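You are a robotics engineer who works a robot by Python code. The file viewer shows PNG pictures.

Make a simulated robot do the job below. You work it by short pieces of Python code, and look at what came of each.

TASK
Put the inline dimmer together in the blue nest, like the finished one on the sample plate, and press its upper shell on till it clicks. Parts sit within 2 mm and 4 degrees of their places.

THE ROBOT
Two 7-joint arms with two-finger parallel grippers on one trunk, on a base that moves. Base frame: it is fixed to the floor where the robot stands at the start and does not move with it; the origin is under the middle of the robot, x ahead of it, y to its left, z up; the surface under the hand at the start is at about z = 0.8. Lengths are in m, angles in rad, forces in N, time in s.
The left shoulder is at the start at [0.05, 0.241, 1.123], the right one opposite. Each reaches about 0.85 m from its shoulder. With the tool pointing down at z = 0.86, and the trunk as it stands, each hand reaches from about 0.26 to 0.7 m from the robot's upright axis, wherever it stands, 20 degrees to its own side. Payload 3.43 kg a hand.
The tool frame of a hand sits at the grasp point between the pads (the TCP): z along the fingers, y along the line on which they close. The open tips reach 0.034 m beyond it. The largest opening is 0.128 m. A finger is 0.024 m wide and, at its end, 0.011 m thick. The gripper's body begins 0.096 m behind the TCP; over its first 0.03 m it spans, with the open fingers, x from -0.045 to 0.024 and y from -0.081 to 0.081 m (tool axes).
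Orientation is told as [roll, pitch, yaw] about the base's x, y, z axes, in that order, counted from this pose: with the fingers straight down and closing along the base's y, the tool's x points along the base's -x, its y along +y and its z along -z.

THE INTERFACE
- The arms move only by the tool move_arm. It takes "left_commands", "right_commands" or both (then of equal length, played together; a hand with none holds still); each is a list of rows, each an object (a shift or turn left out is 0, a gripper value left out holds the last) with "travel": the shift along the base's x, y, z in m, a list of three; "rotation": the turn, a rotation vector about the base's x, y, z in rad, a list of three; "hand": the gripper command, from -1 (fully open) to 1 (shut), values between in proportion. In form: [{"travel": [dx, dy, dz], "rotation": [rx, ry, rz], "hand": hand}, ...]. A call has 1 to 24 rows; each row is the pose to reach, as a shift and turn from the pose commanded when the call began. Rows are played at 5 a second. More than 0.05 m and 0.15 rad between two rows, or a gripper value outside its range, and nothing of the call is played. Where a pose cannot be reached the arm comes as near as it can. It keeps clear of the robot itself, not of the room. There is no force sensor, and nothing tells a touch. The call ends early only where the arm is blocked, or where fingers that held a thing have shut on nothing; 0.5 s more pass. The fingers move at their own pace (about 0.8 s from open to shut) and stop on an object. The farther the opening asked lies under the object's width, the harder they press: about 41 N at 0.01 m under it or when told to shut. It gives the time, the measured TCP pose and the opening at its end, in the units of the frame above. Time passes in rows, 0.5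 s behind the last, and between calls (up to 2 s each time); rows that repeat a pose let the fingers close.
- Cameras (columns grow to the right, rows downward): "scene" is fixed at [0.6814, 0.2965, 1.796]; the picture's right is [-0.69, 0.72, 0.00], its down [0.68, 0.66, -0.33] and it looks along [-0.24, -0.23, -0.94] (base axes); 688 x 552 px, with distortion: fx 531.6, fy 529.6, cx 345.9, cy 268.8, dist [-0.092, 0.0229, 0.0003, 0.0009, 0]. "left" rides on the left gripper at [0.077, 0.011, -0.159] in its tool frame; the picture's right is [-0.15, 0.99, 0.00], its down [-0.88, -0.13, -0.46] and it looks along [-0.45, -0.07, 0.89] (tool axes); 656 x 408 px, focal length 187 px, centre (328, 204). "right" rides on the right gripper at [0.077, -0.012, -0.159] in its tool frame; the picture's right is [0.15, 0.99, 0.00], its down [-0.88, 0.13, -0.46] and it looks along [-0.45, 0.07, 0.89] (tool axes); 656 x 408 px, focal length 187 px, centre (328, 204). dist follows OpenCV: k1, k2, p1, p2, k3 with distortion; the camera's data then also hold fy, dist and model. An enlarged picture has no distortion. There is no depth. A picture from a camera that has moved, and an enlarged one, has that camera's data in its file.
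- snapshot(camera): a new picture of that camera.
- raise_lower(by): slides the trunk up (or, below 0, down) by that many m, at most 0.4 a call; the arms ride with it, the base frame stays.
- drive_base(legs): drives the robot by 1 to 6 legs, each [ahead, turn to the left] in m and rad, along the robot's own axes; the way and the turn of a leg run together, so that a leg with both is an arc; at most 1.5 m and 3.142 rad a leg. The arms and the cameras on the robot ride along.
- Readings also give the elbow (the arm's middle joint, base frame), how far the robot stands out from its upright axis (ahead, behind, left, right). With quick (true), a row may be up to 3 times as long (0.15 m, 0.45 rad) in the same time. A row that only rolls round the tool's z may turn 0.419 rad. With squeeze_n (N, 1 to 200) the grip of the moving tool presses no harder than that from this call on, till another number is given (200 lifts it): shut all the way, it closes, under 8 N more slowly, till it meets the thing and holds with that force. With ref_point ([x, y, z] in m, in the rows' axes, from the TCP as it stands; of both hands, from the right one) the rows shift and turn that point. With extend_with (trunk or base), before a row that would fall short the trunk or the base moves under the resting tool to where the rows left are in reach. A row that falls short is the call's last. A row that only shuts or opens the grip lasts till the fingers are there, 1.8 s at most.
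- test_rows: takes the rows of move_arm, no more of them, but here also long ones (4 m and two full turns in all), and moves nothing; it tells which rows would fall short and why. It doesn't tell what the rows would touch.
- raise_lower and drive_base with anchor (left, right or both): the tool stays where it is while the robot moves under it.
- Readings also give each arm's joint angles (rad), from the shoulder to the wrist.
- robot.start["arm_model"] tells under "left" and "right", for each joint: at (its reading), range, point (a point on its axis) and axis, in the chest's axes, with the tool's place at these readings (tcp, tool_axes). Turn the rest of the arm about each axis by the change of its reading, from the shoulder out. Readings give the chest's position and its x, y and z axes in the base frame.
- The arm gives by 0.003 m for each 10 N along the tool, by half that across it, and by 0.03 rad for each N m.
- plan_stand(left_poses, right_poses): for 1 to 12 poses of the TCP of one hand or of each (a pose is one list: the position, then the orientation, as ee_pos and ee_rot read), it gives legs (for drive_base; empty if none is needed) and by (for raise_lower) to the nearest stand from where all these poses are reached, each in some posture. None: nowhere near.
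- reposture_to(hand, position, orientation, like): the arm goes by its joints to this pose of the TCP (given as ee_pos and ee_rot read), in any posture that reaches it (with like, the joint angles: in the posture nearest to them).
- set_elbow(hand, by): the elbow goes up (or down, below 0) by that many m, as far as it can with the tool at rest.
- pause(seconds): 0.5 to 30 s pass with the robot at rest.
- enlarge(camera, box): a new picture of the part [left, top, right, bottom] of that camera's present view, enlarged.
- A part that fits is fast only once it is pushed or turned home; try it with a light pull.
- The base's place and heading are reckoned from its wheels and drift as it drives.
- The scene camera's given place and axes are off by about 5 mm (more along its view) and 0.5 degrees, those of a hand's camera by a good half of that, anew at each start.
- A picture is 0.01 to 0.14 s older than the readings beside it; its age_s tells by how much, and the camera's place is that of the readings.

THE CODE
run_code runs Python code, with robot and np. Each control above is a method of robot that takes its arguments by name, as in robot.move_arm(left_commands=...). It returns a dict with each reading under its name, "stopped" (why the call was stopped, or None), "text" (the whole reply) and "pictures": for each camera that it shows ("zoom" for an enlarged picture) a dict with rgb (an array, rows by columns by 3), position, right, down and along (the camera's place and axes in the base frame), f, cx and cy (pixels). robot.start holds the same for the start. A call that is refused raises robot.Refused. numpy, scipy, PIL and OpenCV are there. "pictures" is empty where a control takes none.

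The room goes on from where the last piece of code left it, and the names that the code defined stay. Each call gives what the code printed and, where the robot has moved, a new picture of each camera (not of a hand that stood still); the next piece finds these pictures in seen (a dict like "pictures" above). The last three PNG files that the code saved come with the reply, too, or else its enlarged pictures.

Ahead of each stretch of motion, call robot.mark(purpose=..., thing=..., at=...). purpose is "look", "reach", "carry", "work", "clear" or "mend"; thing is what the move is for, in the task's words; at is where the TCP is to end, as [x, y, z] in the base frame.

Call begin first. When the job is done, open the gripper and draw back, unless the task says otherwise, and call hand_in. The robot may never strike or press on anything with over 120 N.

Request:
begin()

```text
The code runs in /workdir/runs/start0.
time_s: 0.0
left_ee_pos: [0.4628, 0.3993, 1.0919]
left_ee_rot: [0.0, -0.001, -0.001]
left_grip_width: 0.1277
left_joint angles: [-0.543, 2.278, 0.658, 1.426, 2.157, -1.642, 0.288]
left_elbow: [0.1733, 0.4672, 1.2956]
right_ee_pos: [0.438, -0.0501, 1.0876]
right_ee_rot: [-0.001, -0.001, 0.0]
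right_grip_width: 0.1279
right_joint angles: [1.812, 0.281, -1.243, 1.489, -1.354, 1.976, -1.852]
right_elbow: [0.345, -0.3088, 1.2032]
trunk travel left (down, up): [-0.294, 0.107]
robot x, y, heading: [-0.0023, 0.0, 0.0]
stands out: [0.508, 0.28, 0.539, 0.376]
chest position: [0.0003, -0.0001, 1.1236]
chest axes: [[1.0, 0.0, 0.0], [0.0, 1.0, 0.0], [0.0, 0.0, 1.0]]
at 0 s; pictures: scene, right, left
```

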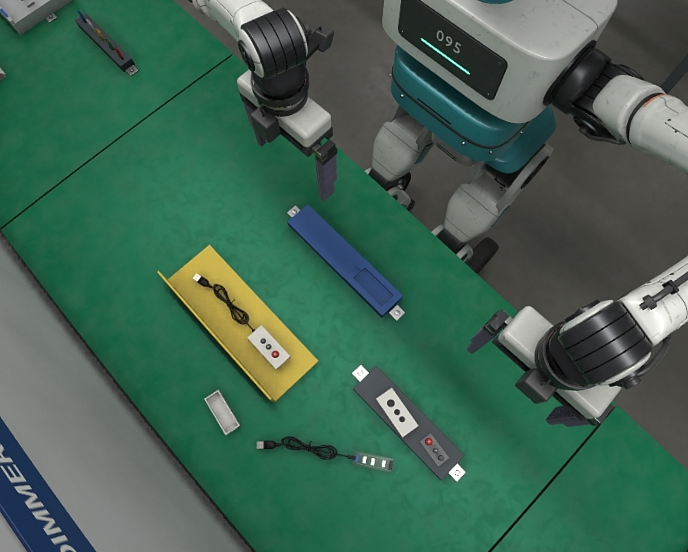

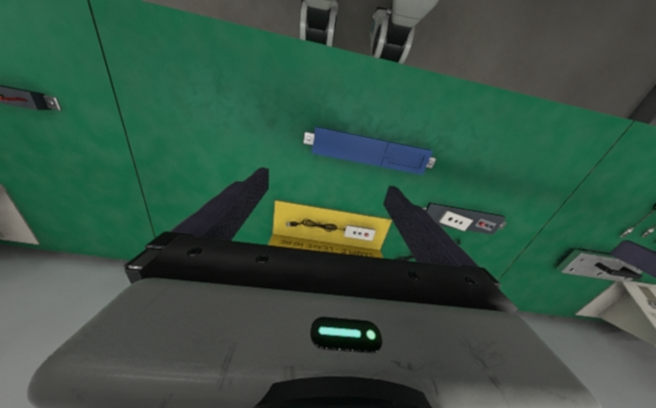

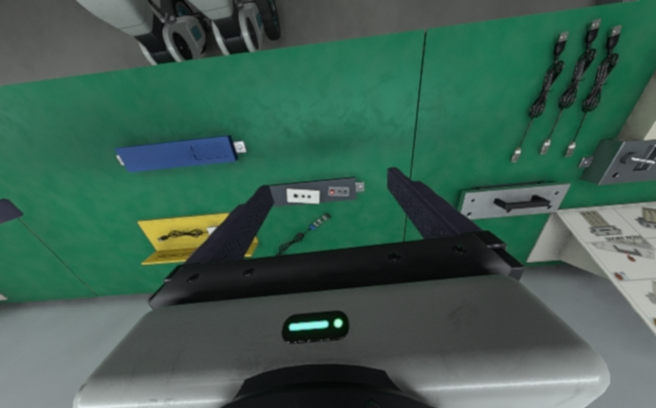

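```python
from PIL import Image
import json
print(robot.start.keys())
print(robot.start['text'])
for k,v in robot.start['pictures'].items():
    print(k,{a:b for a,b in v.items() if a!='rgb'})
print(robot.start['arm_model'])
Z={}
for n,b in dict(nest=[330,245,420,335],sample=[225,305,315,385],lower=[190,380,260,445]).items():
    r=robot.enlarge(camera='scene',box=b); Z[n]=r['pictures']['zoom']
    print(n,Z[n]['rgb'].shape,{a:b for a,b in Z[n].items() if a!='rgb'})
```

```text
dict_keys(['stopped', 'text', 'time_s', 'left_ee_pos', 'left_ee_rot', 'left_grip_width', 'left_joint angles', 'left_elbow', 'right_ee_pos', 'right_ee_rot', 'right_grip_width', 'right_joint angles', 'right_elbow', 'trunk travel left (down, up)', 'robot x, y, heading', 'stands out', 'chest position', 'chest axes', 'pictures', 'arm_model'])
time_s: 0.0
left_ee_pos: [0.4628, 0.3993, 1.0919]
left_ee_rot: [0.0, -0.001, -0.001]
left_grip_width: 0.1277
left_joint angles: [-0.543, 2.278, 0.658, 1.426, 2.157, -1.642, 0.288]
left_elbow: [0.1733, 0.4672, 1.2956]
right_ee_pos: [0.438, -0.0501, 1.0876]
right_ee_rot: [-0.001, -0.001, 0.0]
right_grip_width: 0.1279
right_joint angles: [1.812, 0.281, -1.243, 1.489, -1.354, 1.976, -1.852]
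right_elbow: [0.345, -0.3088, 1.2032]
trunk travel left (down, up): [-0.294, 0.107]
robot x, y, heading: [-0.0023, 0.0, 0.0]
stands out: [0.508, 0.28, 0.539, 0.376]
chest position: [0.0003, -0.0001, 1.1236]
chest axes: [[1.0, 0.0, 0.0], [0.0, 1.0, 0.0], [0.0, 0.0, 1.0]]
scene {'position': array([0.6814, 0.2965, 1.796 ]), 'right': array([-0.6942,  0.7198,  0.    ]), 'down': array([ 0.6799,  0.6557, -0.3285]), 'along': array([-0.2365, -0.228 , -0.9445]), 'f': 531.6, 'cx': 345.9, 'cy': 268.8, 'fy': 529.6, 'dist': array([-0.092 ,  0.0229,  0.0003,  0.0009,  0.    ]), 'model': 'radial', 'age_s': 0.037}
right {'position': array([ 0.3592, -0.0617,  1.2479]), 'right': array([-0.1466,  0.9892, -0.    ]), 'down': array([0.8804, 0.1305, 0.4559]), 'along': array([ 0.451 ,  0.0668, -0.8901]), 'f': 186.8, 'cx': 328.0, 'cy': 204.0, 'age_s': 0.052}
left {'position': array([0.3868, 0.4127, 1.2496]), 'right': array([0.1482, 0.989 , 0.0013]), 'down': array([ 0.8801, -0.1324,  0.456 ]), 'along': array([ 0.4512, -0.0665, -0.8899]), 'f': 186.8, 'cx': 328.0, 'cy': 204.0, 'age_s': 0.025}
{'left': {'at': [-0.5421, 2.27765, 0.65869, 1.42611, 2.15705, -1.64166, 0.28885], 'range': [[-1.15192, 2.96706], [-0.40143, 2.56563], [-2.56563, 2.56563], [0.03491, 2.51327], [-2.86234, 2.86234], [-2.00713, 2.00713], [-3.00197, 3.00197]], 'point': [[0.05, 0.1768, 0.0], [0.05, 0.2412, 0.0], [0.0812, 0.3119, 0.0517], [0.1722, 0.4689, 0.1723], [0.268, 0.4579, 0.1901], [0.4631, 0.4, 0.2046], [0.4631, 0.4, 0.1496]], 'axis': [[0.0, -1.0, 0.0], [0.8566, 0.0, -0.516], [-0.3351, -0.7604, -0.5563], [0.2141, 0.5135, -0.831], [-0.9563, 0.2837, -0.0711], [-0.2844, -0.9587, 0.0], [-0.0002, 0.0, 1.0]], 'slides': [False, False, False, False, False, False, False], 'tcp': [0.4631, 0.4, -0.0314], 'tool_axes': [[-1.0, -0.0004, -0.0002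], [-0.0004, 1.0, 0.0], [0.0002, 0.0, -1.0]]}, 'right': {'at': [1.81113, 0.28065, -1.2418, 1.48807, -1.35507, 1.97536, -1.85092], 'range': [[-1.15192, 2.96706], [-0.40143, 2.56563], [-2.56563, 2.56563], [0.03491, 2.51327], [-2.86234, 2.86234], [-2.00713, 2.00713], [-3.00197, 3.00197]], 'point': [[0.05, -0.1767, 0.0], [0.05, -0.2411, 0.0], [0.1368, -0.2669, 0.0213], [0.3429, -0.3088, 0.0784], [0.3856, -0.2311, 0.1202], [0.4374, -0.0509, 0.2005], [0.4374, -0.0509, 0.1455]], 'axis': [[0.0, -1.0, 0.0], [0.238, 0.0, -0.9713], [0.9333, -0.277, 0.2287], [-0.3122, -0.3104, 0.8979], [0.2542, 0.8833, 0.3938], [-0.961, 0.2766, 0.0], [0.0, 0.0001, -1.0]], 'slides': [False, False, False, False, False, False, False], 'tcp': [0.4375, -0.0508, -0.0355], 'tool_axes': [[-1.0, 0.0001, 0.0], [0.0001, 1.0, 0.0001], [0.0, 0.0001, -1.0]]}}
nest (548, 688, 3) {'position': array([0.6814, 0.2965, 1.796 ]), 'right': array([-0.6942,  0.7198,  0.    ]), 'down': array([ 0.6799,  0.6557, -0.3285]), 'along': array([-0.2365, -0.228 , -0.9445]), 'f': 3215.7, 'cx': 167.5, 'cy': 144.8, 'age_s': 0.037}
sample (548, 688, 3) {'position': array([0.6814, 0.2965, 1.796 ]), 'right': array([-0.6942,  0.7198,  0.    ]), 'down': array([ 0.6799,  0.6557, -0.3285]), 'along': array([-0.2365, -0.228 , -0.9445]), 'f': 3581.5, 'cx': 859.4, 'cy': -245.2, 'age_s': 0.037}
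lower (548, 688, 3) {'position': array([0.6814, 0.2965, 1.796 ]), 'right': array([-0.6942,  0.7198,  0.    ]), 'down': array([ 0.6799,  0.6557, -0.3285]), 'along': array([-0.2365, -0.228 , -0.9445]), 'f': 4298.7, 'cx': 1335.9, 'cy': -908.4, 'age_s': 0.037}
at 0 s; pictures: 002_zoom.png, 003_zoom.png, 004_zoom.png
```

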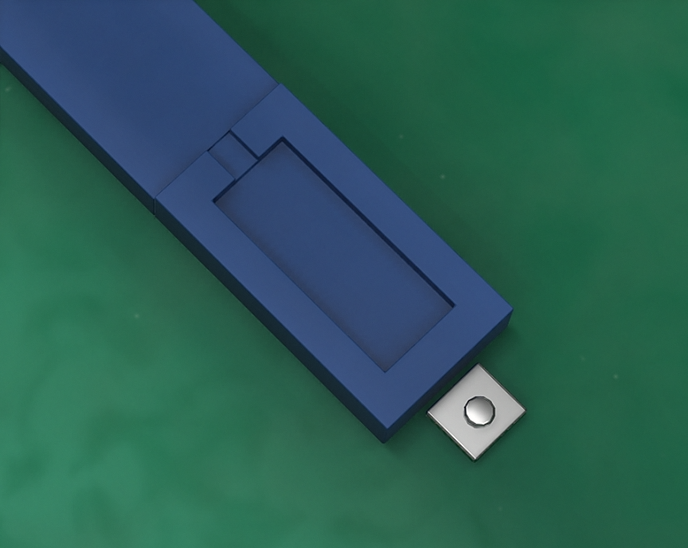

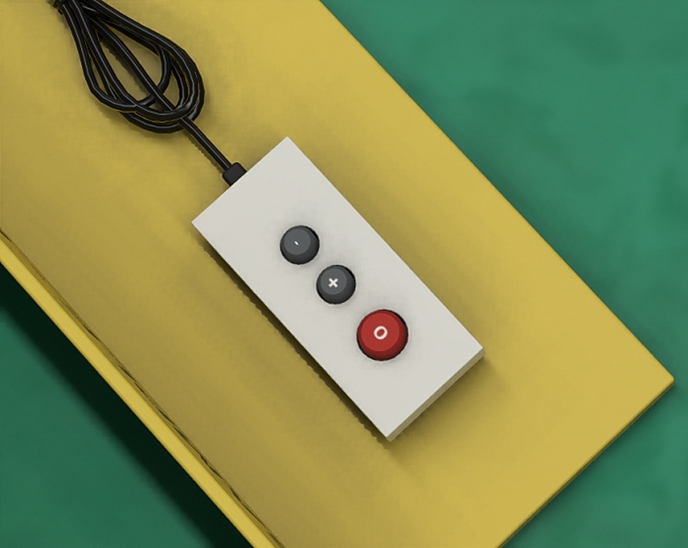

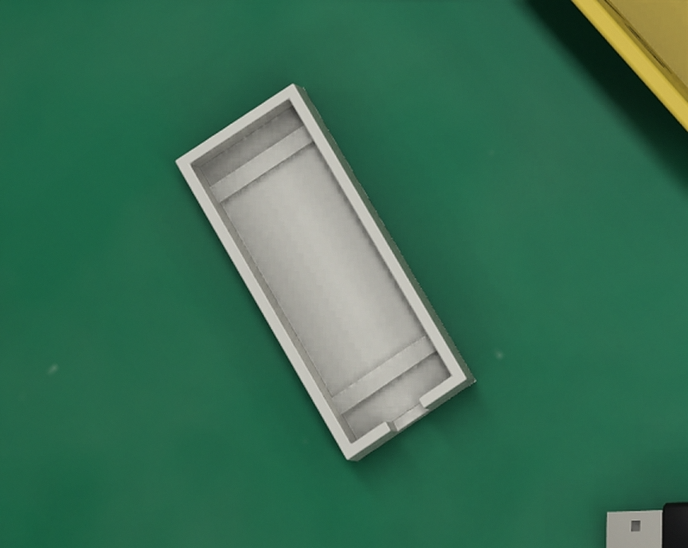

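```python
for n,b in dict(board=[335,435,405,490],cable=[245,400,405,510],tray=[345,355,475,490]).items():
    r=robot.enlarge(camera='scene',box=b); Z[n]=r['pictures']['zoom']
    print(n,Z[n]['rgb'].shape,{a:b for a,b in Z[n].items() if a in('f','cx','cy')})
```

```text
board (548, 688, 3) {'f': 5070.2, 'cx': 111.1, 'cy': -1605.0}
cable (548, 688, 3) {'f': 2238.0, 'cx': 434.6, 'cy': -525.8}
tray (548, 688, 3) {'f': 2081.7, 'cx': 88.0, 'cy': -339.6}
at 0 s; pictures: 005_zoom.png, 006_zoom.png, 007_zoom.png
```

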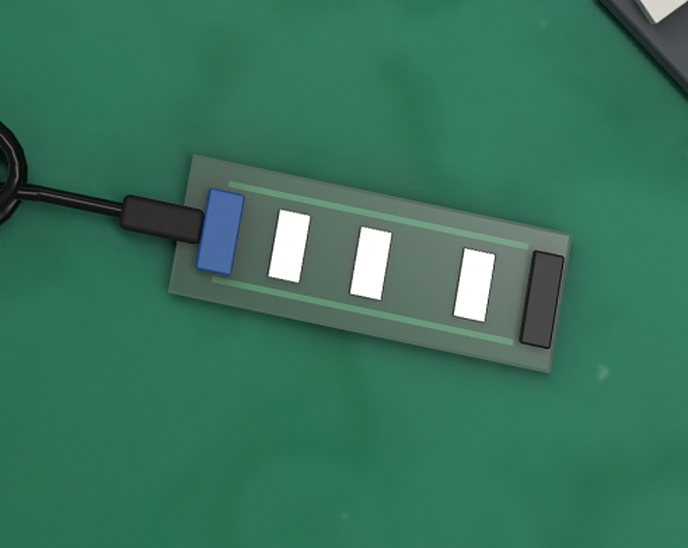

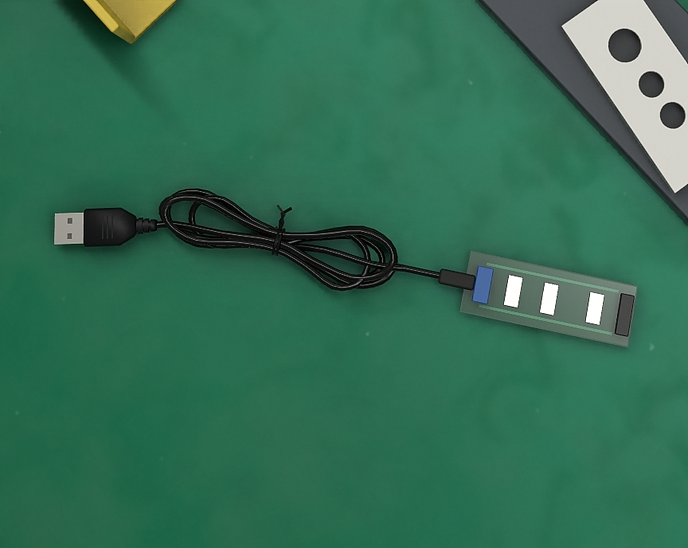

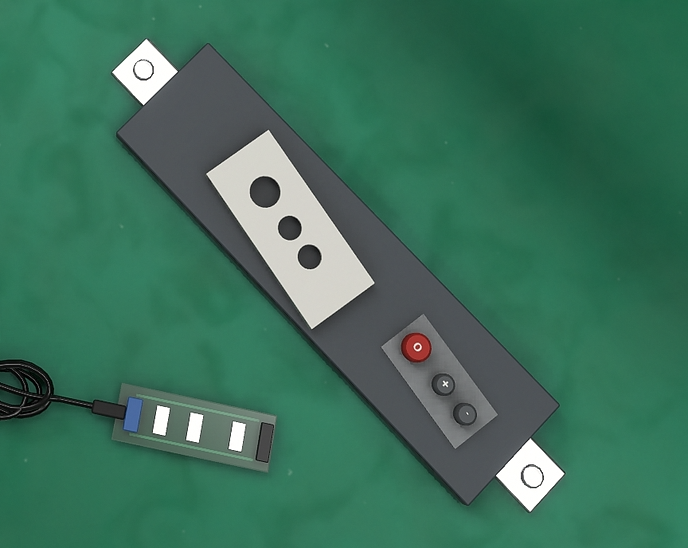

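```python
for n,b in dict(upper=[362,380,432,442],pad=[410,428,460,472],nestall=[275,195,415,330]).items():
    r=robot.enlarge(camera='scene',box=b); Z[n]=r['pictures']['zoom']
    print(n,Z[n]['rgb'].shape,{a:b for a,b in Z[n].items() if a in('f','cx','cy')})
```

```text
upper (548, 688, 3) {'f': 4566.0, 'cx': -99.2, 'cy': -962.7}
pad (548, 688, 3) {'f': 6308.7, 'cx': -727.8, 'cy': -1913.4}
nestall (548, 688, 3) {'f': 2142.4, 'cx': 347.6, 'cy': 299.5}
at 0 s; pictures: 008_zoom.png, 009_zoom.png, 010_zoom.png
```

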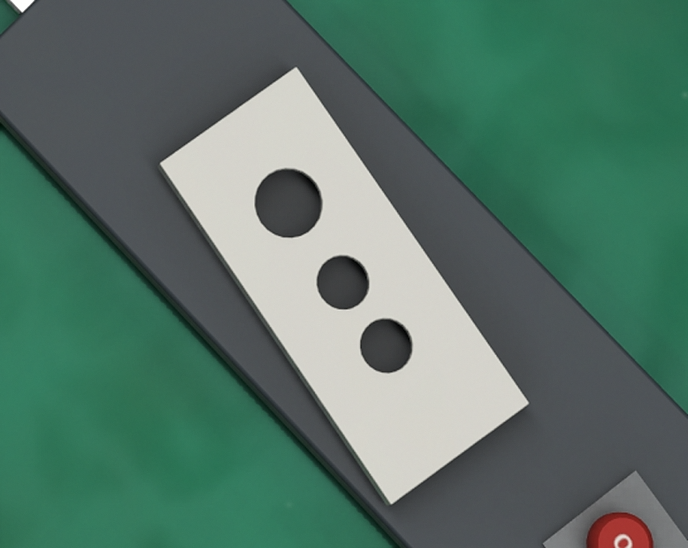

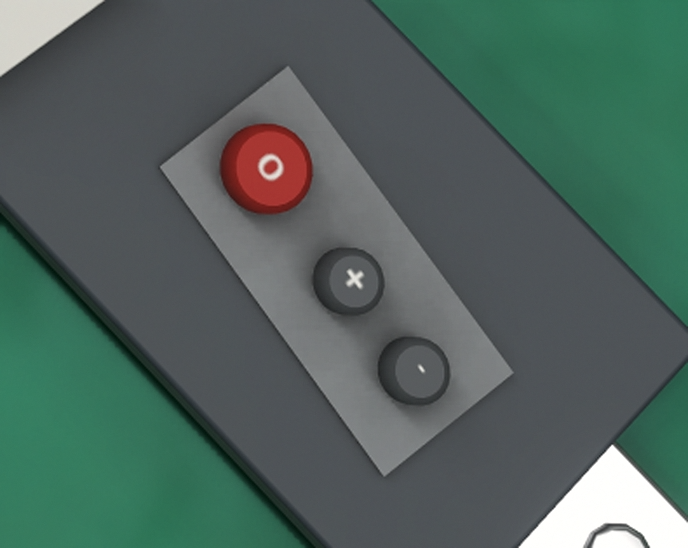

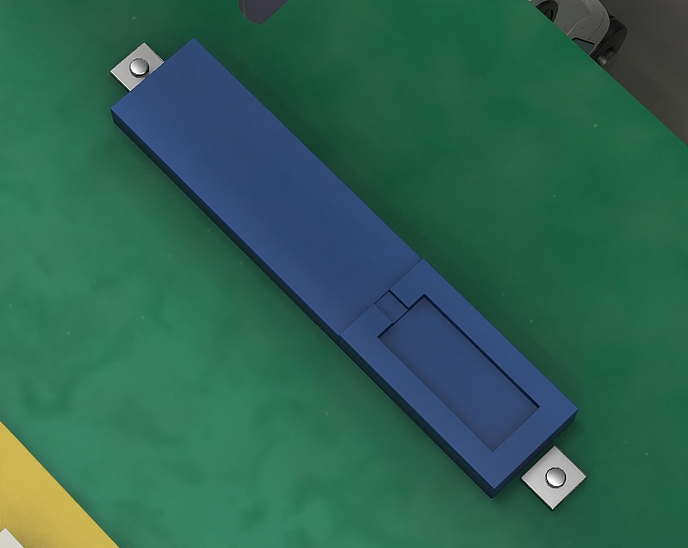

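```python
import cv2
def ray(c,u,v):
    x=(u-c['cx'])/c['f']; y=(v-c['cy'])/c.get('fy',c['f'])
    if 'dist' in c and c['dist'] is not None:
        K=np.array([[c['f'],0,c['cx']],[0,c['fy'],c['cy']],[0,0,1]])
        x,y=cv2.undistortPoints(np.array([[[u,v]]],float),K,np.array(c['dist']))[0,0]
    d=np.array(c['along'])+x*np.array(c['right'])+y*np.array(c['down'])
    return np.array(c['position']),d/np.linalg.norm(d)
def onz(c,u,v,z):
    p,d=ray(c,u,v); return p+d*(z-p[2])/d[2]
def proj(c,P):
    q=np.array(P)-c['position']; z=q@c['along']
    return np.array([c['cx']+c['f']*(q@c['right'])/z, c['cy']+c.get('fy',c['f'])*(q@c['down'])/z])
def tri(obs):
    A=np.zeros((3,3));b=np.zeros(3)
    for c,u,v in obs:
        p,d=ray(c,u,v);M=np.eye(3)-np.outer(d,d);A+=M;b+=M@p
    X=np.linalg.solve(A,b)
    return X,[np.linalg.norm(np.cross(X-ray(c,u,v)[0],ray(c,u,v)[1])) for c,u,v in obs]
def zoom(n,cam,b):
    r=robot.enlarge(camera=cam,box=[int(x) for x in b]); Z[n]=r['pictures']['zoom']; return Z[n]
np.set_printoptions(precision=4,suppress=True)
zoom('Lnest','left',[160,115,260,177]); zoom('Rnest','right',[355,125,455,187]); zoom('Ltray','left',[265,165,375,245])
```

```text
at 0 s; pictures: 011_zoom.png, 012_zoom.png, 013_zoom.png
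```

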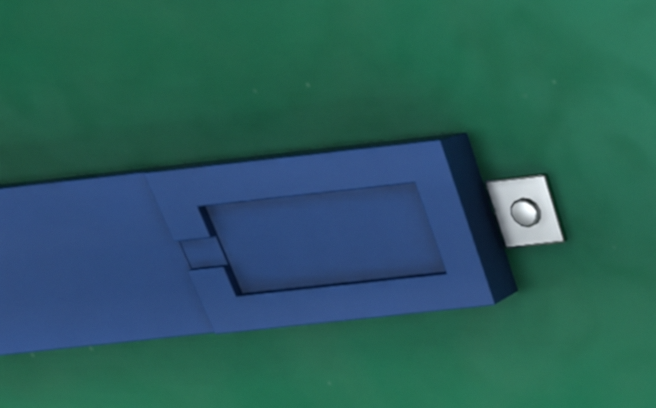

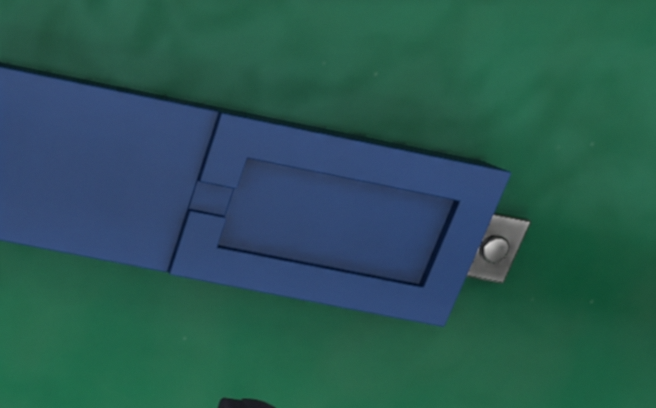

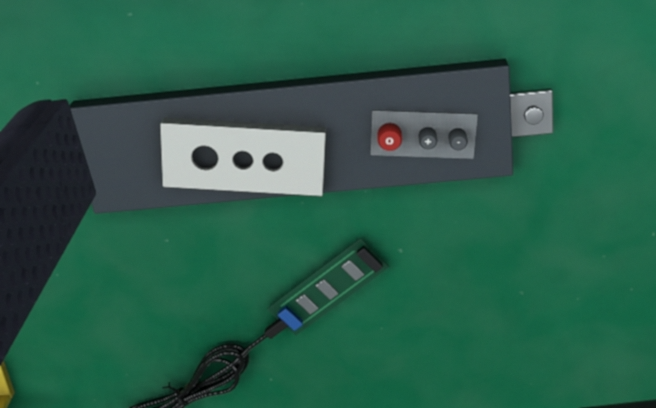

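```python
zoom('Rtray','right',[420,190,520,252]); zoom('Rsample','right',[320,205,400,255]); zoom('Rnest2','right',[290,110,390,172])
```

```text
at 0 s; pictures: 014_zoom.png, 015_zoom.png, 016_zoom.png
```

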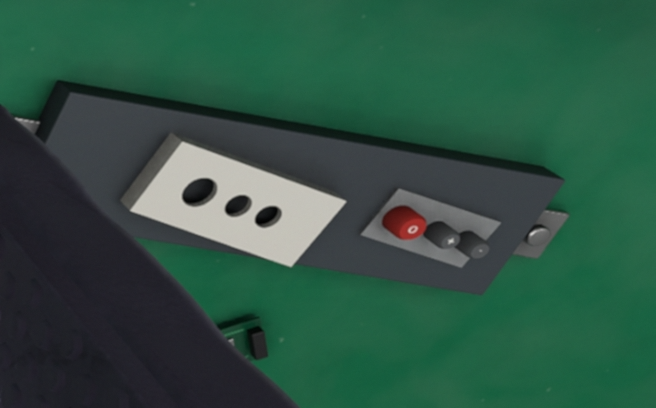

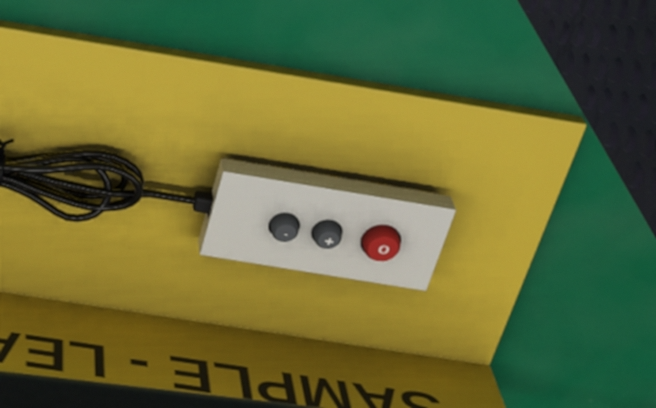

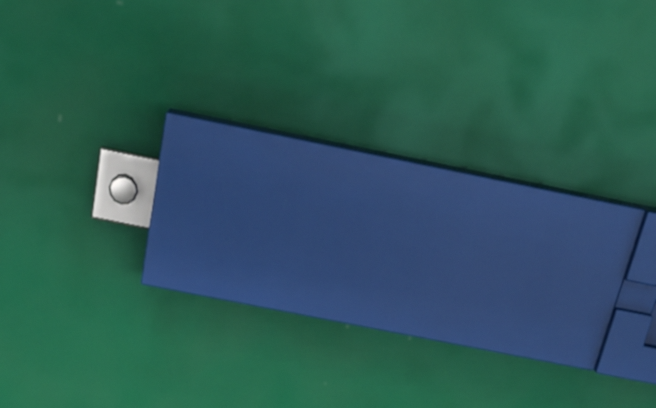

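```python
OBS={
'pA':[('nest',283,137),('Lnest',198,206),('Rnest',247,157)],
'pB':[('nest',455,305),('Lnest',415,181),('Rnest',460,200)],
'pC':[('nest',385,372),('Lnest',447,274),('Rnest',423,287)],
'pD':[('nest',212,201),('Lnest',236,296),('Rnest',217,247)],
'nE':[('nest',279,83),('Lnest',145,173),('Rnest',220,113)],
'nF':[('nest',513,309),('Lnest',440,140),('Rnest',510,171)],
'nG':[('nest',387,429),('Lnest',495,304),('Rnest',445,325)],
'nH':[('nest',156,197),('Lnest',213,332),('Rnest',171,273)],
'nI':[('nestall',194,38),('Rnest2',167,113)],
'nJ':[('nestall',111,109),('Rnest2',143,284)],
'tab1':[('nest',525,410),('Lnest',546,174),('Rnest',530,221)],
'tab2':[('nest',475,459),('Lnest',563,240),('Rnest',503,282)],
'uA':[('upper',297,67),('Ltray',161,124),('Rtray',182,141)],
'uB':[('upper',528,403),('Ltray',325,132),('Rtray',346,201)],
'uC':[('upper',391,503),('Ltray',323,195),('Rtray',292,267)],
'uD':[('upper',160,164),('Ltray',163,186),('Rtray',131,210)],
'kA':[('pad',288,66),('Ltray',372,111),('Rtray',399,188)],
'kB':[('pad',513,373),('Ltray',477,114),('Rtray',501,222)],
'kC':[('pad',384,476),('Ltray',474,158),('Rtray',463,267)],
'kD':[('pad',160,166),('Ltray',371,155),('Rtray',361,234)],
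'red':[('pad',271,167),('Ltray',389.5,141),('Rtray',412.5,229.5)],
'plus':[('pad',354.5,279),('Ltray',428,141.5),('Rtray',451,241)],
'minus':[('pad',421,369),('Ltray',459,142),('Rtray',481,251)],
'tB':[('tray',559,404),('Ltray',508,66),('Rtray',564,180)],
'tC':[('tray',469,502),('Ltray',513,175),('Rtray',482,295)],
'sA':[('sample',288,137),('Rsample',223,171)],
'sB':[('sample',483,351),('Rsample',455,209)],
'sC':[('sample',388,437),('Rsample',427,290)],
'sD':[('sample',192,222),('Rsample',201,254)],
'sred':[('sample',380.5,332.5),('Rsample',383.5,249)],
'bB':[('board',571,235),('Ltray',362,240)],
'bC':[('board',550,372),('Ltray',386,265)],
}
for k,o in OBS.items():
    X,e=tri([(Z[n],u,v) for n,u,v in o]); 
    s=''
    if len(o)==3: s=tri([(Z[n],u,v) for n,u,v in o[1:]])
    print(k,X,np.array(e)*1000,s)
```

```text
pA [0.4146 0.0917 0.8204] [7.4141 5.6641 3.2161] (array([0.4173, 0.0947, 0.8154]), [np.float64(0.0010589397475204627), np.float64(0.001058939747520499)])
pB [0.4178 0.169  0.8213] [6.9622 5.539  3.0183] (array([0.4204, 0.1723, 0.8165]), [np.float64(0.001050695290201386), np.float64(0.0010506952902015268)])
pC [0.4491 0.1677 0.8215] [6.7224 5.501  2.9164] (array([0.452 , 0.1708, 0.8166]), [np.float64(0.0010839218646501976), np.float64(0.0010839218646501462)])
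pD [0.4458 0.0904 0.8209] [7.2405 5.6832 3.2713] (array([0.4487, 0.0934, 0.8159]), [np.float64(0.001362219703723769), np.float64(0.0013622197037236432)])
nE [0.402  0.0784 0.8196] [7.7946 5.8241 3.475 ] (array([0.4046, 0.0816, 0.8146]), [np.float64(0.001164812417807691), np.float64(0.0011648124178076714)])
nF [0.4062 0.1826 0.821 ] [6.8144 5.4063 2.7823] (array([0.4088, 0.1857, 0.8162]), [np.float64(0.0007136518466343682), np.float64(0.0007136518466342619)])
nG [0.4616 0.1806 0.8217] [6.4106 5.364  2.5941] (array([0.4645, 0.1838, 0.817 ]), [np.float64(0.000971723105778766), np.float64(0.0009717231057785722)])
nH [0.457  0.0767 0.8213] [7.0315 5.525  3.3753] (array([0.4598, 0.0796, 0.8166]), [np.float64(0.0016055948589559972), np.float64(0.0016055948589559317)])
nI [ 0.3967 -0.0822  0.8425] [0.5891 0.5891] 
nJ [ 0.4504 -0.0847  0.8393] [1.3286 1.3286] 
tab1 [0.4235 0.206  0.8051] [6.9682 5.6791 3.0495] (array([0.4263, 0.2095, 0.7998]), [np.float64(0.0010905767217432149), np.float64(0.0010905767217433279)])
tab2 [0.4462 0.2049 0.806 ] [6.3878 5.2737 3.0142] (array([0.4491, 0.208 , 0.801 ]), [np.float64(0.0012258692400539276), np.float64(0.0012258692400538695)])
uA [0.5476 0.283  0.8227] [4.6405 4.3277 2.6134] (array([0.551 , 0.2859, 0.8182]), [np.float64(0.0011994754080203293), np.float64(0.0011994754080204572)])
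uB [0.5641 0.3616 0.8229] [3.6427 3.6132 2.8922] (array([0.5673, 0.3645, 0.8186]), [np.float64(0.0015512243736114455), np.float64(0.0015512243736113351)])
uC [0.5978 0.3546 0.8233] [3.6498 3.7796 2.769 ] (array([0.6012, 0.3577, 0.8191]), [np.float64(0.001599648391232199), np.float64(0.001599648391231847)])
uD [0.5812 0.2759 0.8227] [4.1891 4.0822 2.5587] (array([0.5843, 0.2786, 0.8188]), [np.float64(0.0015987850202188762), np.float64(0.0015987850202188285)])
kA [0.5581 0.3859 0.8176] [3.3941 3.2111 2.6765] (array([0.5614, 0.3888, 0.8132]), [np.float64(0.0010222835333691287), np.float64(0.0010222835333690374)])
kB [0.5675 0.4369 0.8176] [2.8504 2.5991 2.771 ] (array([0.5706, 0.4397, 0.8133]), [np.float64(0.0010603907797118186), np.float64(0.001060390779711777)])
kC [0.5909 0.4329 0.8178] [2.7735 2.8265 2.5829] (array([0.5941, 0.4359, 0.8136]), [np.float64(0.0011303971334817415), np.float64(0.0011303971334816652)])
kD [0.5816 0.3818 0.8174] [3.3665 3.3447 2.6244] (array([0.585 , 0.3847, 0.813 ]), [np.float64(0.0011250822055261292), np.float64(0.0011250822055258924)])
red [0.5716 0.3925 0.8264] [3.3092 3.1722 2.8731] (array([0.575 , 0.3954, 0.822 ]), [np.float64(0.0012378383164981014), np.float64(0.0012378383164982844)])
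plus [0.5747 0.4111 0.8264] [3.0315 2.9221 2.7727] (array([0.5779, 0.414 , 0.8222]), [np.float64(0.0011886694902209951), np.float64(0.0011886694902208575)])
minus [0.5773 0.426  0.8265] [2.9532 2.877  2.905 ] (array([0.5806, 0.429 , 0.8222]), [np.float64(0.001322609063355281), np.float64(0.001322609063354885)])
tB [0.5454 0.4538 0.8159] [3.3298 2.8585 3.1032] (array([0.5489, 0.4571, 0.8108]), [np.float64(0.00092652919181559), np.float64(0.0009265291918158719)])
tC [0.6037 0.4513 0.8163] [3.194  2.9831 3.3481] (array([0.6079, 0.4548, 0.8111]), [np.float64(0.001248749082453385), np.float64(0.0012487490824534028)])
sA [0.6284 0.0288 0.8316] [1.0773 1.0773] 
sB [0.6325 0.1088 0.8301] [0.3903 0.3903] 
sC [0.666  0.1075 0.8311] [0.6774 0.6774] 
sD [0.6626 0.0276 0.8316] [1.4555 1.4555] 
sred [0.6482 0.0868 0.8358] [0.8067 0.8067] 
bB [0.6333 0.3695 0.8086] [3.1998 3.1998] 
bC [0.6527 0.3812 0.8056] [1.6495 1.6495]
at 0 s; pictures: none, as the robot has not moved
```

```python
S0=robot.start['pictures']
for uv in [(294,84),(466,378),(348,459),(176,161)]: print('lower',onz(Z['lower'],*uv,0.81))
for uv in [(193,154),(571,235),(550,372),(168,292)]: print('board',onz(Z['board'],*uv,0.802))
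print('usb',onz(Z['cable'],54,228,0.803))
for uv in [(232,55),(345,152),(520,315),(687,472)]: print('edge',onz(S0['scene'],*uv,0.8))
for uv in [(0,86),(425,31)]: print('edgeL',onz(S0['left'],*uv,0.8))
for uv in [(209,245),(318,361),(274,402),(158,272)]: print('plate',onz(S0['scene'],*uv,0.803))
print(robot.plan_stand(left_poses=[[0.775,0.11,0.836,0,0,1.3],[0.775,0.11,0.92,0,0,1.3],[0.435,0.13,0.85,0,0,-1.6]]))
print(robot.plan_stand(left_poses=[[0.775,0.11,0.836,0,0,-1.84],[0.435,0.13,0.85,0,0,1.53]]))
zoom('body','scene',[350,0,640,290]); zoom('Lbody','left',[60,0,300,110]); zoom('Rbody','right',[270,0,470,100])
```

```text
lower [0.7671 0.0539 0.81  ]
lower [0.783  0.1287 0.81  ]
lower [0.8123 0.1228 0.81  ]
lower [0.7967 0.0476 0.81  ]
board [0.6703 0.3069 0.802 ]
board [0.6321 0.3668 0.802 ]
board [0.6522 0.3799 0.802 ]
board [0.6908 0.3202 0.802 ]
usb [0.7854 0.1746 0.803 ]
edge [ 0.2326 -0.5103  0.8   ]
edge [ 0.2404 -0.1314  0.8   ]
edge [0.2658 0.3658 0.8   ]
edge [0.2838 0.7772 0.8   ]
edgeL [ 0.2478 -0.2423  0.8   ]
edgeL [0.2884 0.608  0.8   ]
plate [ 0.5882 -0.1781  0.803 ]
plate [0.6009 0.1464 0.803 ]
plate [0.7108 0.1419 0.803 ]
plate [ 0.6983 -0.2088  0.803 ]
{'stopped': None, 'text': 'legs: [[0.0, 0.785], [0.1061, 0.0], [0.0, -2.356]]\nby: -0.2', 'legs': [[0.0, 0.785], [0.1061, 0.0], [0.0, -2.356]], 'by': -0.2, 'pictures': {}}
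{'stopped': None, 'text': 'legs: [[0.0, 0.785], [0.1061, 0.0], [0.0, -2.356]]\nby: -0.2', 'legs': [[0.0, 0.785], [0.1061, 0.0], [0.0, -2.356]], 'by': -0.2, 'pictures': {}}
at 0 s; pictures: scene, 019_zoom.png, 020_zoom.png, 021_zoom.png
```

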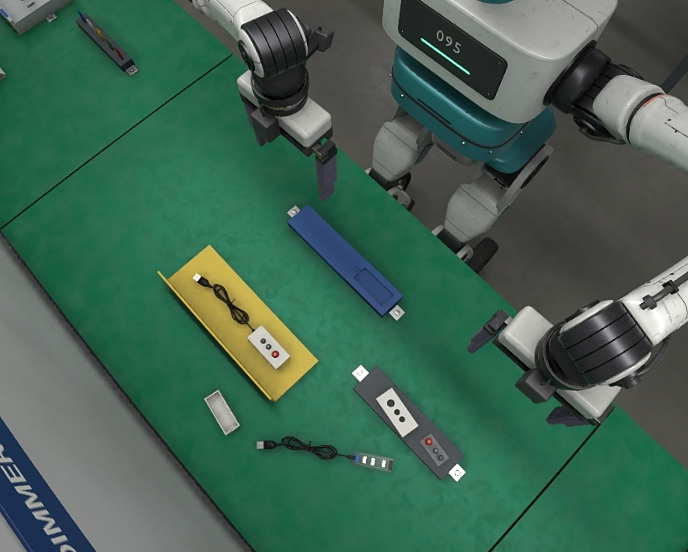

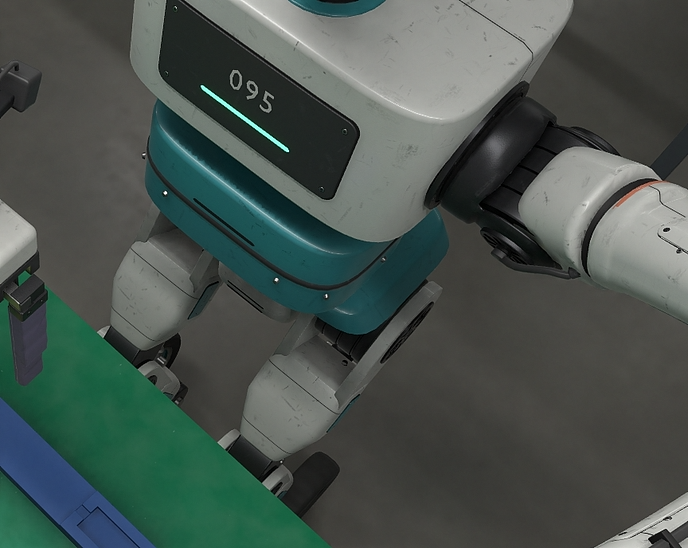

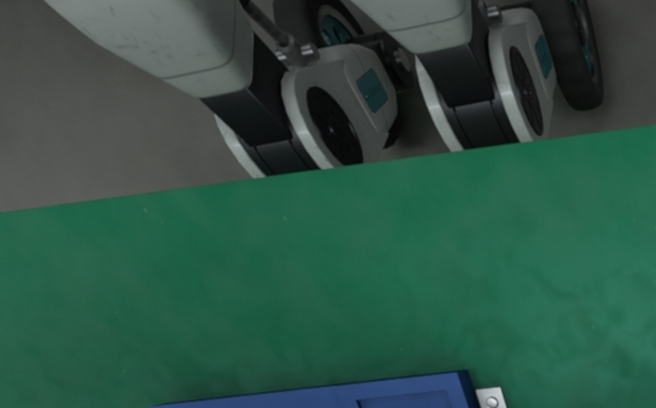

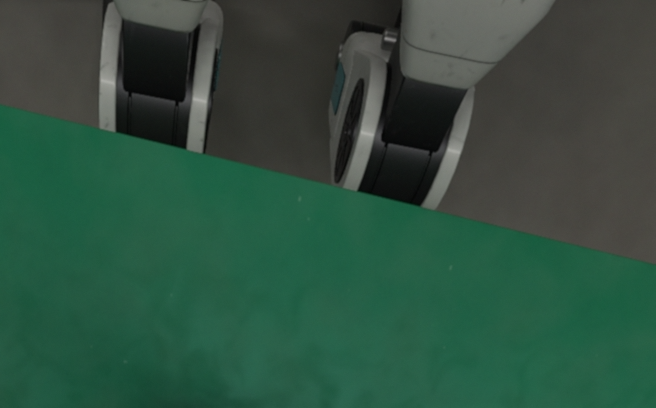

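```python
from scipy.optimize import least_squares
from scipy.spatial.transform import Rotation as Rot
def sym(c,a,b):
    f=lambda p:np.r_[proj(c,[p[0],-p[1],p[2]])-a,proj(c,[p[0],p[1],p[2]])-b]
    r=least_squares(f,[0.1,0.1,0.9]);return r.x,r.fun
print('bolts',sym(Z['body'],(165,192),(276,280)))
print('slot',sym(Z['body'],(195,200),(256,248)))
print('screen',sym(Z['body'],(163,68),(323,190)))
print('thigh seam',sym(Z['body'],(109,305),(287,447)))
print('thigh top',sym(Z['body'],(133,244),(322,393)))
p,d=ray(Z['body'],245,300);print('hip centre',p+d*(-p[1]/d[1]))
print('knee',tri([(Z['Lbody'],493,99),(Z['Rbody'],441,151)]))
AM=robot.start['arm_model']
def fk(side,q):
    m=AM[side];R=np.eye(3);t=np.zeros(3);pts=[]
    for i in range(7):
        a=np.array(m['axis'][i]);a/=np.linalg.norm(a);p=np.array(m['point'][i])
        pts.append(R@p+t)
        Ri=Rot.from_rotvec(a*(q[i]-m['at'][i])).as_matrix()
        t=R@(p-Ri@p)+t;R=R@Ri
    return R@np.array(m['tcp'])+t,R@np.array(m['tool_axes']).T,pts
for q4 in [0.035,0.2,0.4,0.6,0.8,1.0,1.426,2.0,2.5]:
    q=np.array(AM['left']['at']);q[3]=q4;_,_,pts=fk('left',q);print(q4,np.linalg.norm(pts[5]-pts[1]))
```

```text
bolts (array([0.1396, 0.0768, 0.9503]), array([-0.3565,  0.4572,  0.3442, -0.4414]))
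slot (array([0.134 , 0.0416, 0.9643]), array([-0.1807,  0.2333,  0.1773, -0.2288]))
screen (array([0.1508, 0.0925, 1.1186]), array([-0.8525,  1.1508,  0.8104, -1.094 ]))
thigh seam (array([0.1061, 0.1638, 0.5905]), array([ 1.4407, -1.7362, -1.3627,  1.6422]))
thigh top (array([0.0712, 0.1609, 0.7044]), array([ 0.7434, -0.9247, -0.7008,  0.8716]))
hip centre [0.0271 0.     0.6923]
knee (array([0.1391, 0.1622, 0.4581]), [np.float64(0.001161250931012606), np.float64(0.0011612509310126482)])
0.035 0.6105757351793358
0.2 0.610916777105679
0.4 0.6057621097585576
0.6 0.5945565196312602
0.8 0.5774120651338908
1.0 0.5545002095717263
1.426 0.487596123599809
2.0 0.36333062108098274
2.5 0.23049794215920022
at 0 s; pictures: none, as the robot has not moved
```

```python
zoom('fR','scene',[285,135,365,205]); zoom('fL1','left',[210,165,310,245]); zoom('fL2','left',[360,150,460,230])
```

```text
at 0 s; pictures: 023_zoom.png, 024_zoom.png, 025_zoom.png
```

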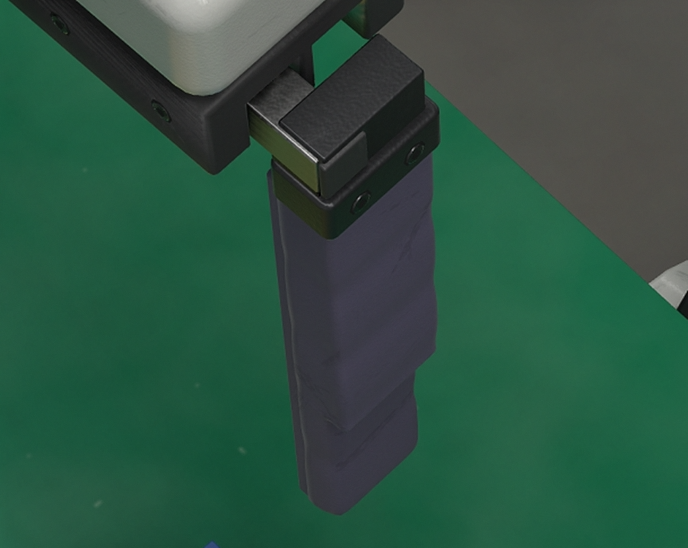

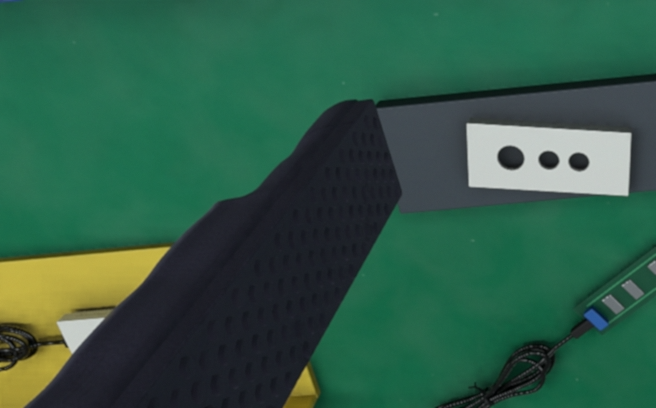

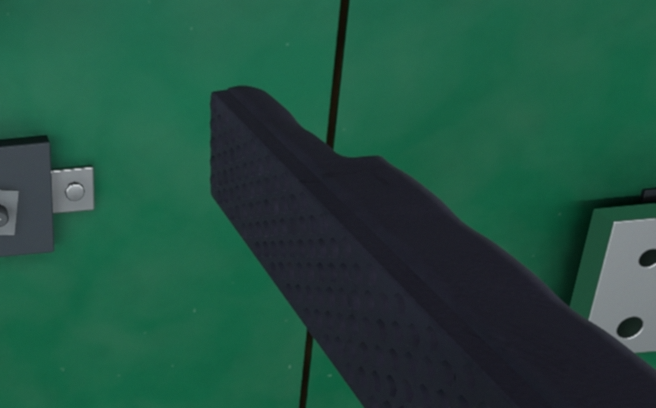

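```python
R0=np.diag([-1.,1,-1])
def Rt(rpy): return Rot.from_euler('xyz',rpy).as_matrix()@R0
st=robot.start
def tool(st,side): return np.array(st[side+'_ee_pos']),Rt(st[side+'_ee_rot'])
p,R=tool(st,'left');w=st['left_grip_width']
print(st['left_ee_pos'],st['left_ee_rot'])
for sx in(1,-1):
    print(proj(Z['fL1'],p+R@[sx*.012,-w/2,.034]),proj(Z['fL2'],p+R@[sx*.012,w/2,.034]))
c=S0['left'];print(R.T@(c['position']-p),R.T@c['right'],R.T@c['down'],R.T@c['along'])
print(Z['fL1']['position'],c['position'])
p,R=tool(st,'right');w=st['right_grip_width']
for sx in(1,-1):
    print(proj(Z['fR'],p+R@[sx*.012,w/2,.034]))
c=S0['right'];print(R.T@(c['position']-p),R.T@c['right'],R.T@c['down'],R.T@c['along'])
zoom('plate','scene',[150,235,330,440]);zoom('Lplate','left',[125,195,275,285]);zoom('Lboard','left',[262,205,342,265])
r=robot.snapshot(camera='left');print(r.keys())
```

```text
[0.4628, 0.3993, 1.0919] [0.0, -0.001, -0.001]
[362.0952 101.6101] [197.0961  92.3616]
[393.4118 199.9716] [198.3551 199.2093]
[ 0.0759  0.0133 -0.1578] [-0.1472  0.9891 -0.0012] [-0.8807 -0.1315 -0.4551] [-0.4504 -0.066   0.8904]
[0.3868 0.4127 1.2496] [0.3868 0.4127 1.2496]
[376.5409 471.4912]
[292.5545 548.8668]
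[ 0.0786 -0.0118 -0.1604] [ 0.1466  0.9892 -0.0011] [-0.8809  0.13   -0.4551] [-0.4501  0.0677  0.8905]
dict_keys(['stopped', 'text', 'taken', 'pictures'])
at 0 s; pictures: 026_zoom.png, 027_zoom.png, 028_zoom.png
```

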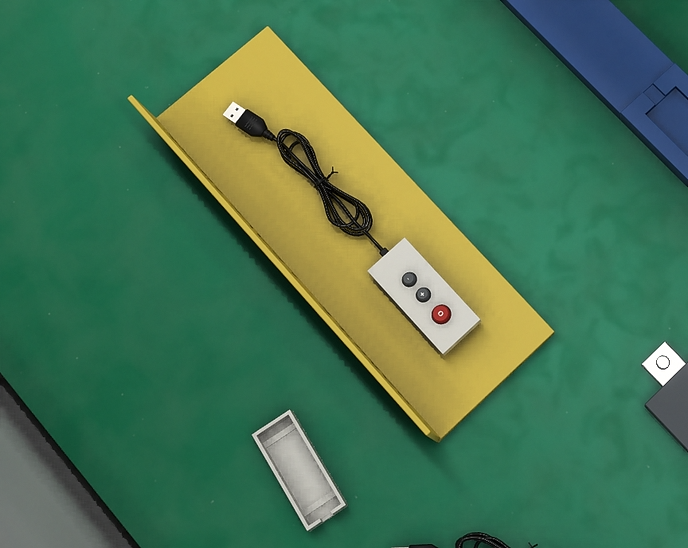

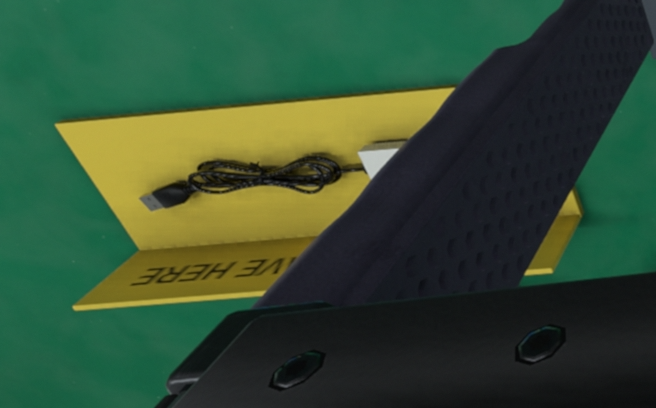

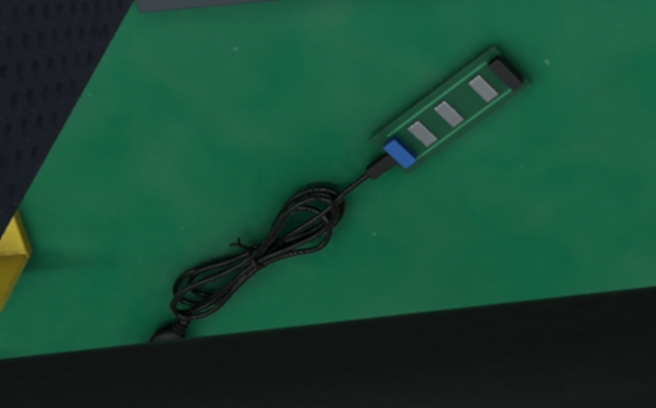

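```python
OBS['sg1']=[('plate',133,95),('Lplate',72,307)]
OBS['pl1']=[('plate',268,26),('Lplate',55,124)]
OBS['pl2']=[('plate',554,331),('Rsample',586,125)]
OBS['blue']=[('board',221,231),('Lboard',399,153)]
OBS['sw1']=[('board',289,246),('Lboard',422,133.5)]
OBS['sw2']=[('board',371,263),('Lboard',448.5,114.5)]
OBS['sw3']=[('board',474.5,285),('Lboard',483.5,88.5)]
for k in('bB','bC'):OBS.pop(k,None)
def corr(c,d):
    c=dict(c);B=np.array([c['right'],c['down'],c['along']]).T
    U,_,V=np.linalg.svd(B);B=U@V
    c['position']=np.array(c['position'])+B@d[:3];B=B@Rot.from_rotvec(d[3:]).as_matrix()
    c['right'],c['down'],c['along']=B.T;return c
def which(n): return 1 if n[0]=='L' or n[:2]=='fL' else 2 if n[0]=='R' else 0
names=list(OBS)
X0=np.array([tri([(Z[n],u,v) for n,u,v in OBS[k]])[0] for k in names])
pL,RL=tool(st,'left');pR,RR=tool(st,'right')
FIX=[('fL1',374,100,pL+RL@[.012,-.0639,.034]),('fL1',402,195,pL+RL@[-.012,-.0639,.034]),('fL2',211,92,pL+RL@[.012,.0639,.034]),('fL2',211,193,pL+RL@[-.012,.0639,.034])]
groups=[['pA','pB','pC','pD','nE','nF','nG','nH'],['uA','uB','uC','uD'],['kA','kB','kC','kD'],['sA','sB','sC','sD'],['pl1','pl2'],['nI','nJ']]
def res(x):
    D=x[:18].reshape(3,6);X=x[18:].reshape(-1,3);r=[]
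    C={n:corr(Z[n],D[which(n)]) for n in Z}
    for k,P in zip(names,X):
        for n,u,v in OBS[k]: r+=list((proj(C[n],P)-[u,v])/(1.5 if which(n)==0 else 1))
    for n,u,v,P in FIX: r+=list((proj(C[n],P)-[u,v])/3)
    for g in groups:
        z=np.array([X[names.index(k),2] for k in g]);r+=list((z-z.mean())/.0002)
    r+=list(D[0]/[.004,.004,.008,.006,.006,.006])+list(D[1]/([.002]*3+[.0035]*3))+list(D[2]/([.002]*3+[.0035]*3))
    return np.array(r)
sol=least_squares(res,np.r_[np.zeros(18),X0.ravel()],loss='soft_l1',x_scale=1e-3)
D=sol.x[:18].reshape(3,6);print(D,np.sqrt(np.mean(sol.fun**2)))
PT=dict(zip(names,sol.x[18:].reshape(-1,3)))
for k in PT:print(k,PT[k])
C={n:corr(Z[n],D[which(n)]) for n in Z}
for uv in [(294,84),(466,378),(348,459),(176,161)]: print('lower',onz(C['lower'],*uv,0.81))
print(proj(C['fR'],pR+RR@[-.012,.064,.034]))
```

```text
[[-0.0014  0.0053  0.0147 -0.0044  0.0015  0.0039]
 [-0.0018  0.0005 -0.0003 -0.0007 -0.0027 -0.0038]
 [-0.0004 -0.0007  0.0038  0.0049  0.0002  0.0023]] 0.47392686474975454
pA [0.4168 0.0922 0.8184]
pB [0.4201 0.169  0.8184]
pC [0.4513 0.1676 0.8184]
pD [0.4479 0.0908 0.8184]
nE [0.4042 0.0791 0.8183]
nF [0.4085 0.1825 0.8183]
nG [0.4639 0.1805 0.8184]
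nH [0.459  0.0771 0.8185]
nI [ 0.3972 -0.0829  0.8166]
nJ [ 0.4525 -0.0848  0.8166]
tab1 [0.4258 0.2059 0.8014]
tab2 [0.4485 0.2046 0.8024]
uA [0.5501 0.2825 0.818 ]
uB [0.567  0.361  0.8179]
uC [0.6006 0.354  0.818 ]
uD [0.5838 0.2753 0.818 ]
kA [0.561  0.3857 0.8116]
kB [0.5706 0.4368 0.8115]
kC [0.5941 0.4326 0.8116]
kD [0.5845 0.3814 0.8116]
red [0.5745 0.3922 0.8206]
plus [0.5777 0.4109 0.8204]
minus [0.5804 0.4258 0.8205]
tB [0.5486 0.4539 0.8092]
tC [0.6073 0.4514 0.8095]
sA [0.6321 0.031  0.8185]
sB [0.636  0.1115 0.8184]
sC [0.6699 0.1101 0.8186]
sD [0.6664 0.0297 0.8185]
sred [0.6519 0.0894 0.8236]
sg1 [ 0.6965 -0.1696  0.8583]
pl1 [ 0.591  -0.1657  0.8041]
pl2 [0.6052 0.1521 0.8042]
blue [0.6806 0.3216 0.8059]
sw1 [0.674  0.3323 0.8034]
sw2 [0.6659 0.345  0.8041]
sw3 [0.6557 0.3611 0.8036]
lower [0.7688 0.0597 0.81  ]
lower [0.7847 0.1332 0.81  ]
lower [0.8136 0.1272 0.81  ]
lower [0.7978 0.0533 0.81  ]
[287.2203 495.7548]
at 0 s; pictures: none, as the robot has not moved
```

```python
def rel(P,b):
    c,s=np.cos(b[2]),np.sin(b[2]);d=np.array(P[:2])-b[:2];return np.array([c*d[0]+s*d[1],-s*d[0]+c*d[1],P[2]])
def trows(poses,b):
    rows=[{'travel':list(rel(P,b)-pL),'rotation':[0,0,y-b[2]]} for P,y in poses]
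    print(robot.test_rows(left_commands=rows)['text'])
b1=np.array([0.0404,-0.0123,-0.56]);b2=b1+[-0.08*np.cos(.56),0.08*np.sin(.56),0]
trows([([0.79,0.093,0.93],1.36),([0.791,0.093,0.838],1.36),([0.80,0.093,0.838],1.36)],b1)
trows([([0.72,0.135,0.93],1.36),([0.58,0.135,0.93],-.1),([0.434,0.13,0.90],-1.613),([0.434,0.13,0.85],-1.613),([0.434,0.13,0.92],-1.613),([0.69,0.31,0.9],-1.0),([0.69,0.31,0.835],-1.0),([0.43,0.08,0.9],-1.613),([0.43,0.08,0.85],-1.613),([0.578,0.418,0.9],1.38),([0.578,0.418,0.845],1.38)],b2)
for uv,y in [((430,285),.225),((378,366),.225),((322,393),.21),((287,447),.2),((350,332),.2),((326,297),.17)]:
    p,d=ray(C['body'],*uv);print(uv,p+d*((y-p[1])/d[1]))
```

```text
left hand would fall short: row 2, 3 (row 2: joint 1, 2 at its end (1 is at the shoulder); short by 0.064 m and 0.0 rad; another posture of the arm reaches the last pose; with extend_with the robot looks for a place from which the rows are in reach)
every row is in reach
(430, 285) [0.2147 0.225  1.1642]
(378, 366) [0.2053 0.225  1.022 ]
(322, 393) [0.2804 0.21   1.0581]
(287, 447) [0.248  0.2    0.8684]
(350, 332) [0.2579 0.2    1.119 ]
(326, 297) [0.2571 0.17   1.1354]
at 0 s; pictures: scene
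```

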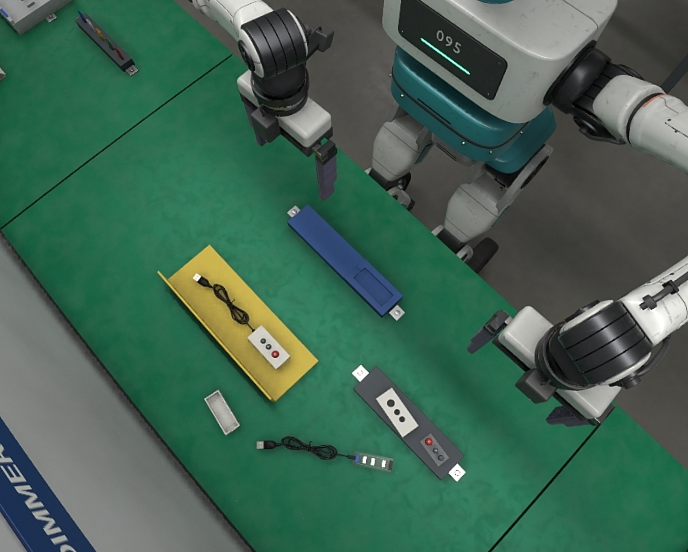

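```python
for fw,th in [(0.06,.7),(0.05,.8),(0.03,.85),(0.0,.95),(0.0,1.05)]:
    Rr=fw/th;b1=np.array([Rr*np.sin(th)-.002,-Rr*(1-np.cos(th)),-th])
    sh=b1[:2]+Rot.from_euler('z',-th).apply([.05,.241,0])[:2]
    print(fw,th,sh,np.linalg.norm(sh-[.791,.093]))
    trows([([0.79,0.093,0.93],1.36),([0.791,0.093,0.838],1.36),([0.80,0.093,0.835],1.36)],b1)
    b2=b1+[-0.11*np.cos(th),0.11*np.sin(th),0]
    trows([([0.70,0.17,0.93],1.36),([0.58,0.135,0.93],-.1),([0.434,0.13,0.90],-1.613),([0.434,0.13,0.845],-1.613),([0.434,0.13,0.92],-1.613),([0.69,0.31,0.9],-1.0),([0.69,0.31,0.835],-1.0),([0.43,0.08,0.9],-1.613),([0.43,0.08,0.85],-1.613),([0.578,0.418,0.9],1.38),([0.578,0.418,0.845],1.38)],b2)
```

```text
0.06 0.7 [0.2467 0.132 ] 0.5456753530055292
every row is in reach
every row is in reach
0.05 0.8 [0.2506 0.1131] 0.5408200922825134
every row is in reach
every row is in reach
0.03 0.85 [0.2386 0.1095] 0.5526725850254752
every row is in reach
every row is in reach
0.0 0.95 [0.2231 0.0995] 0.5679200773860035
every row is in reach
every row is in reach
0.0 1.05 [0.2319 0.0765] 0.5593146004544465
every row is in reach
every row is in reach
at 0 s; pictures: scene
```

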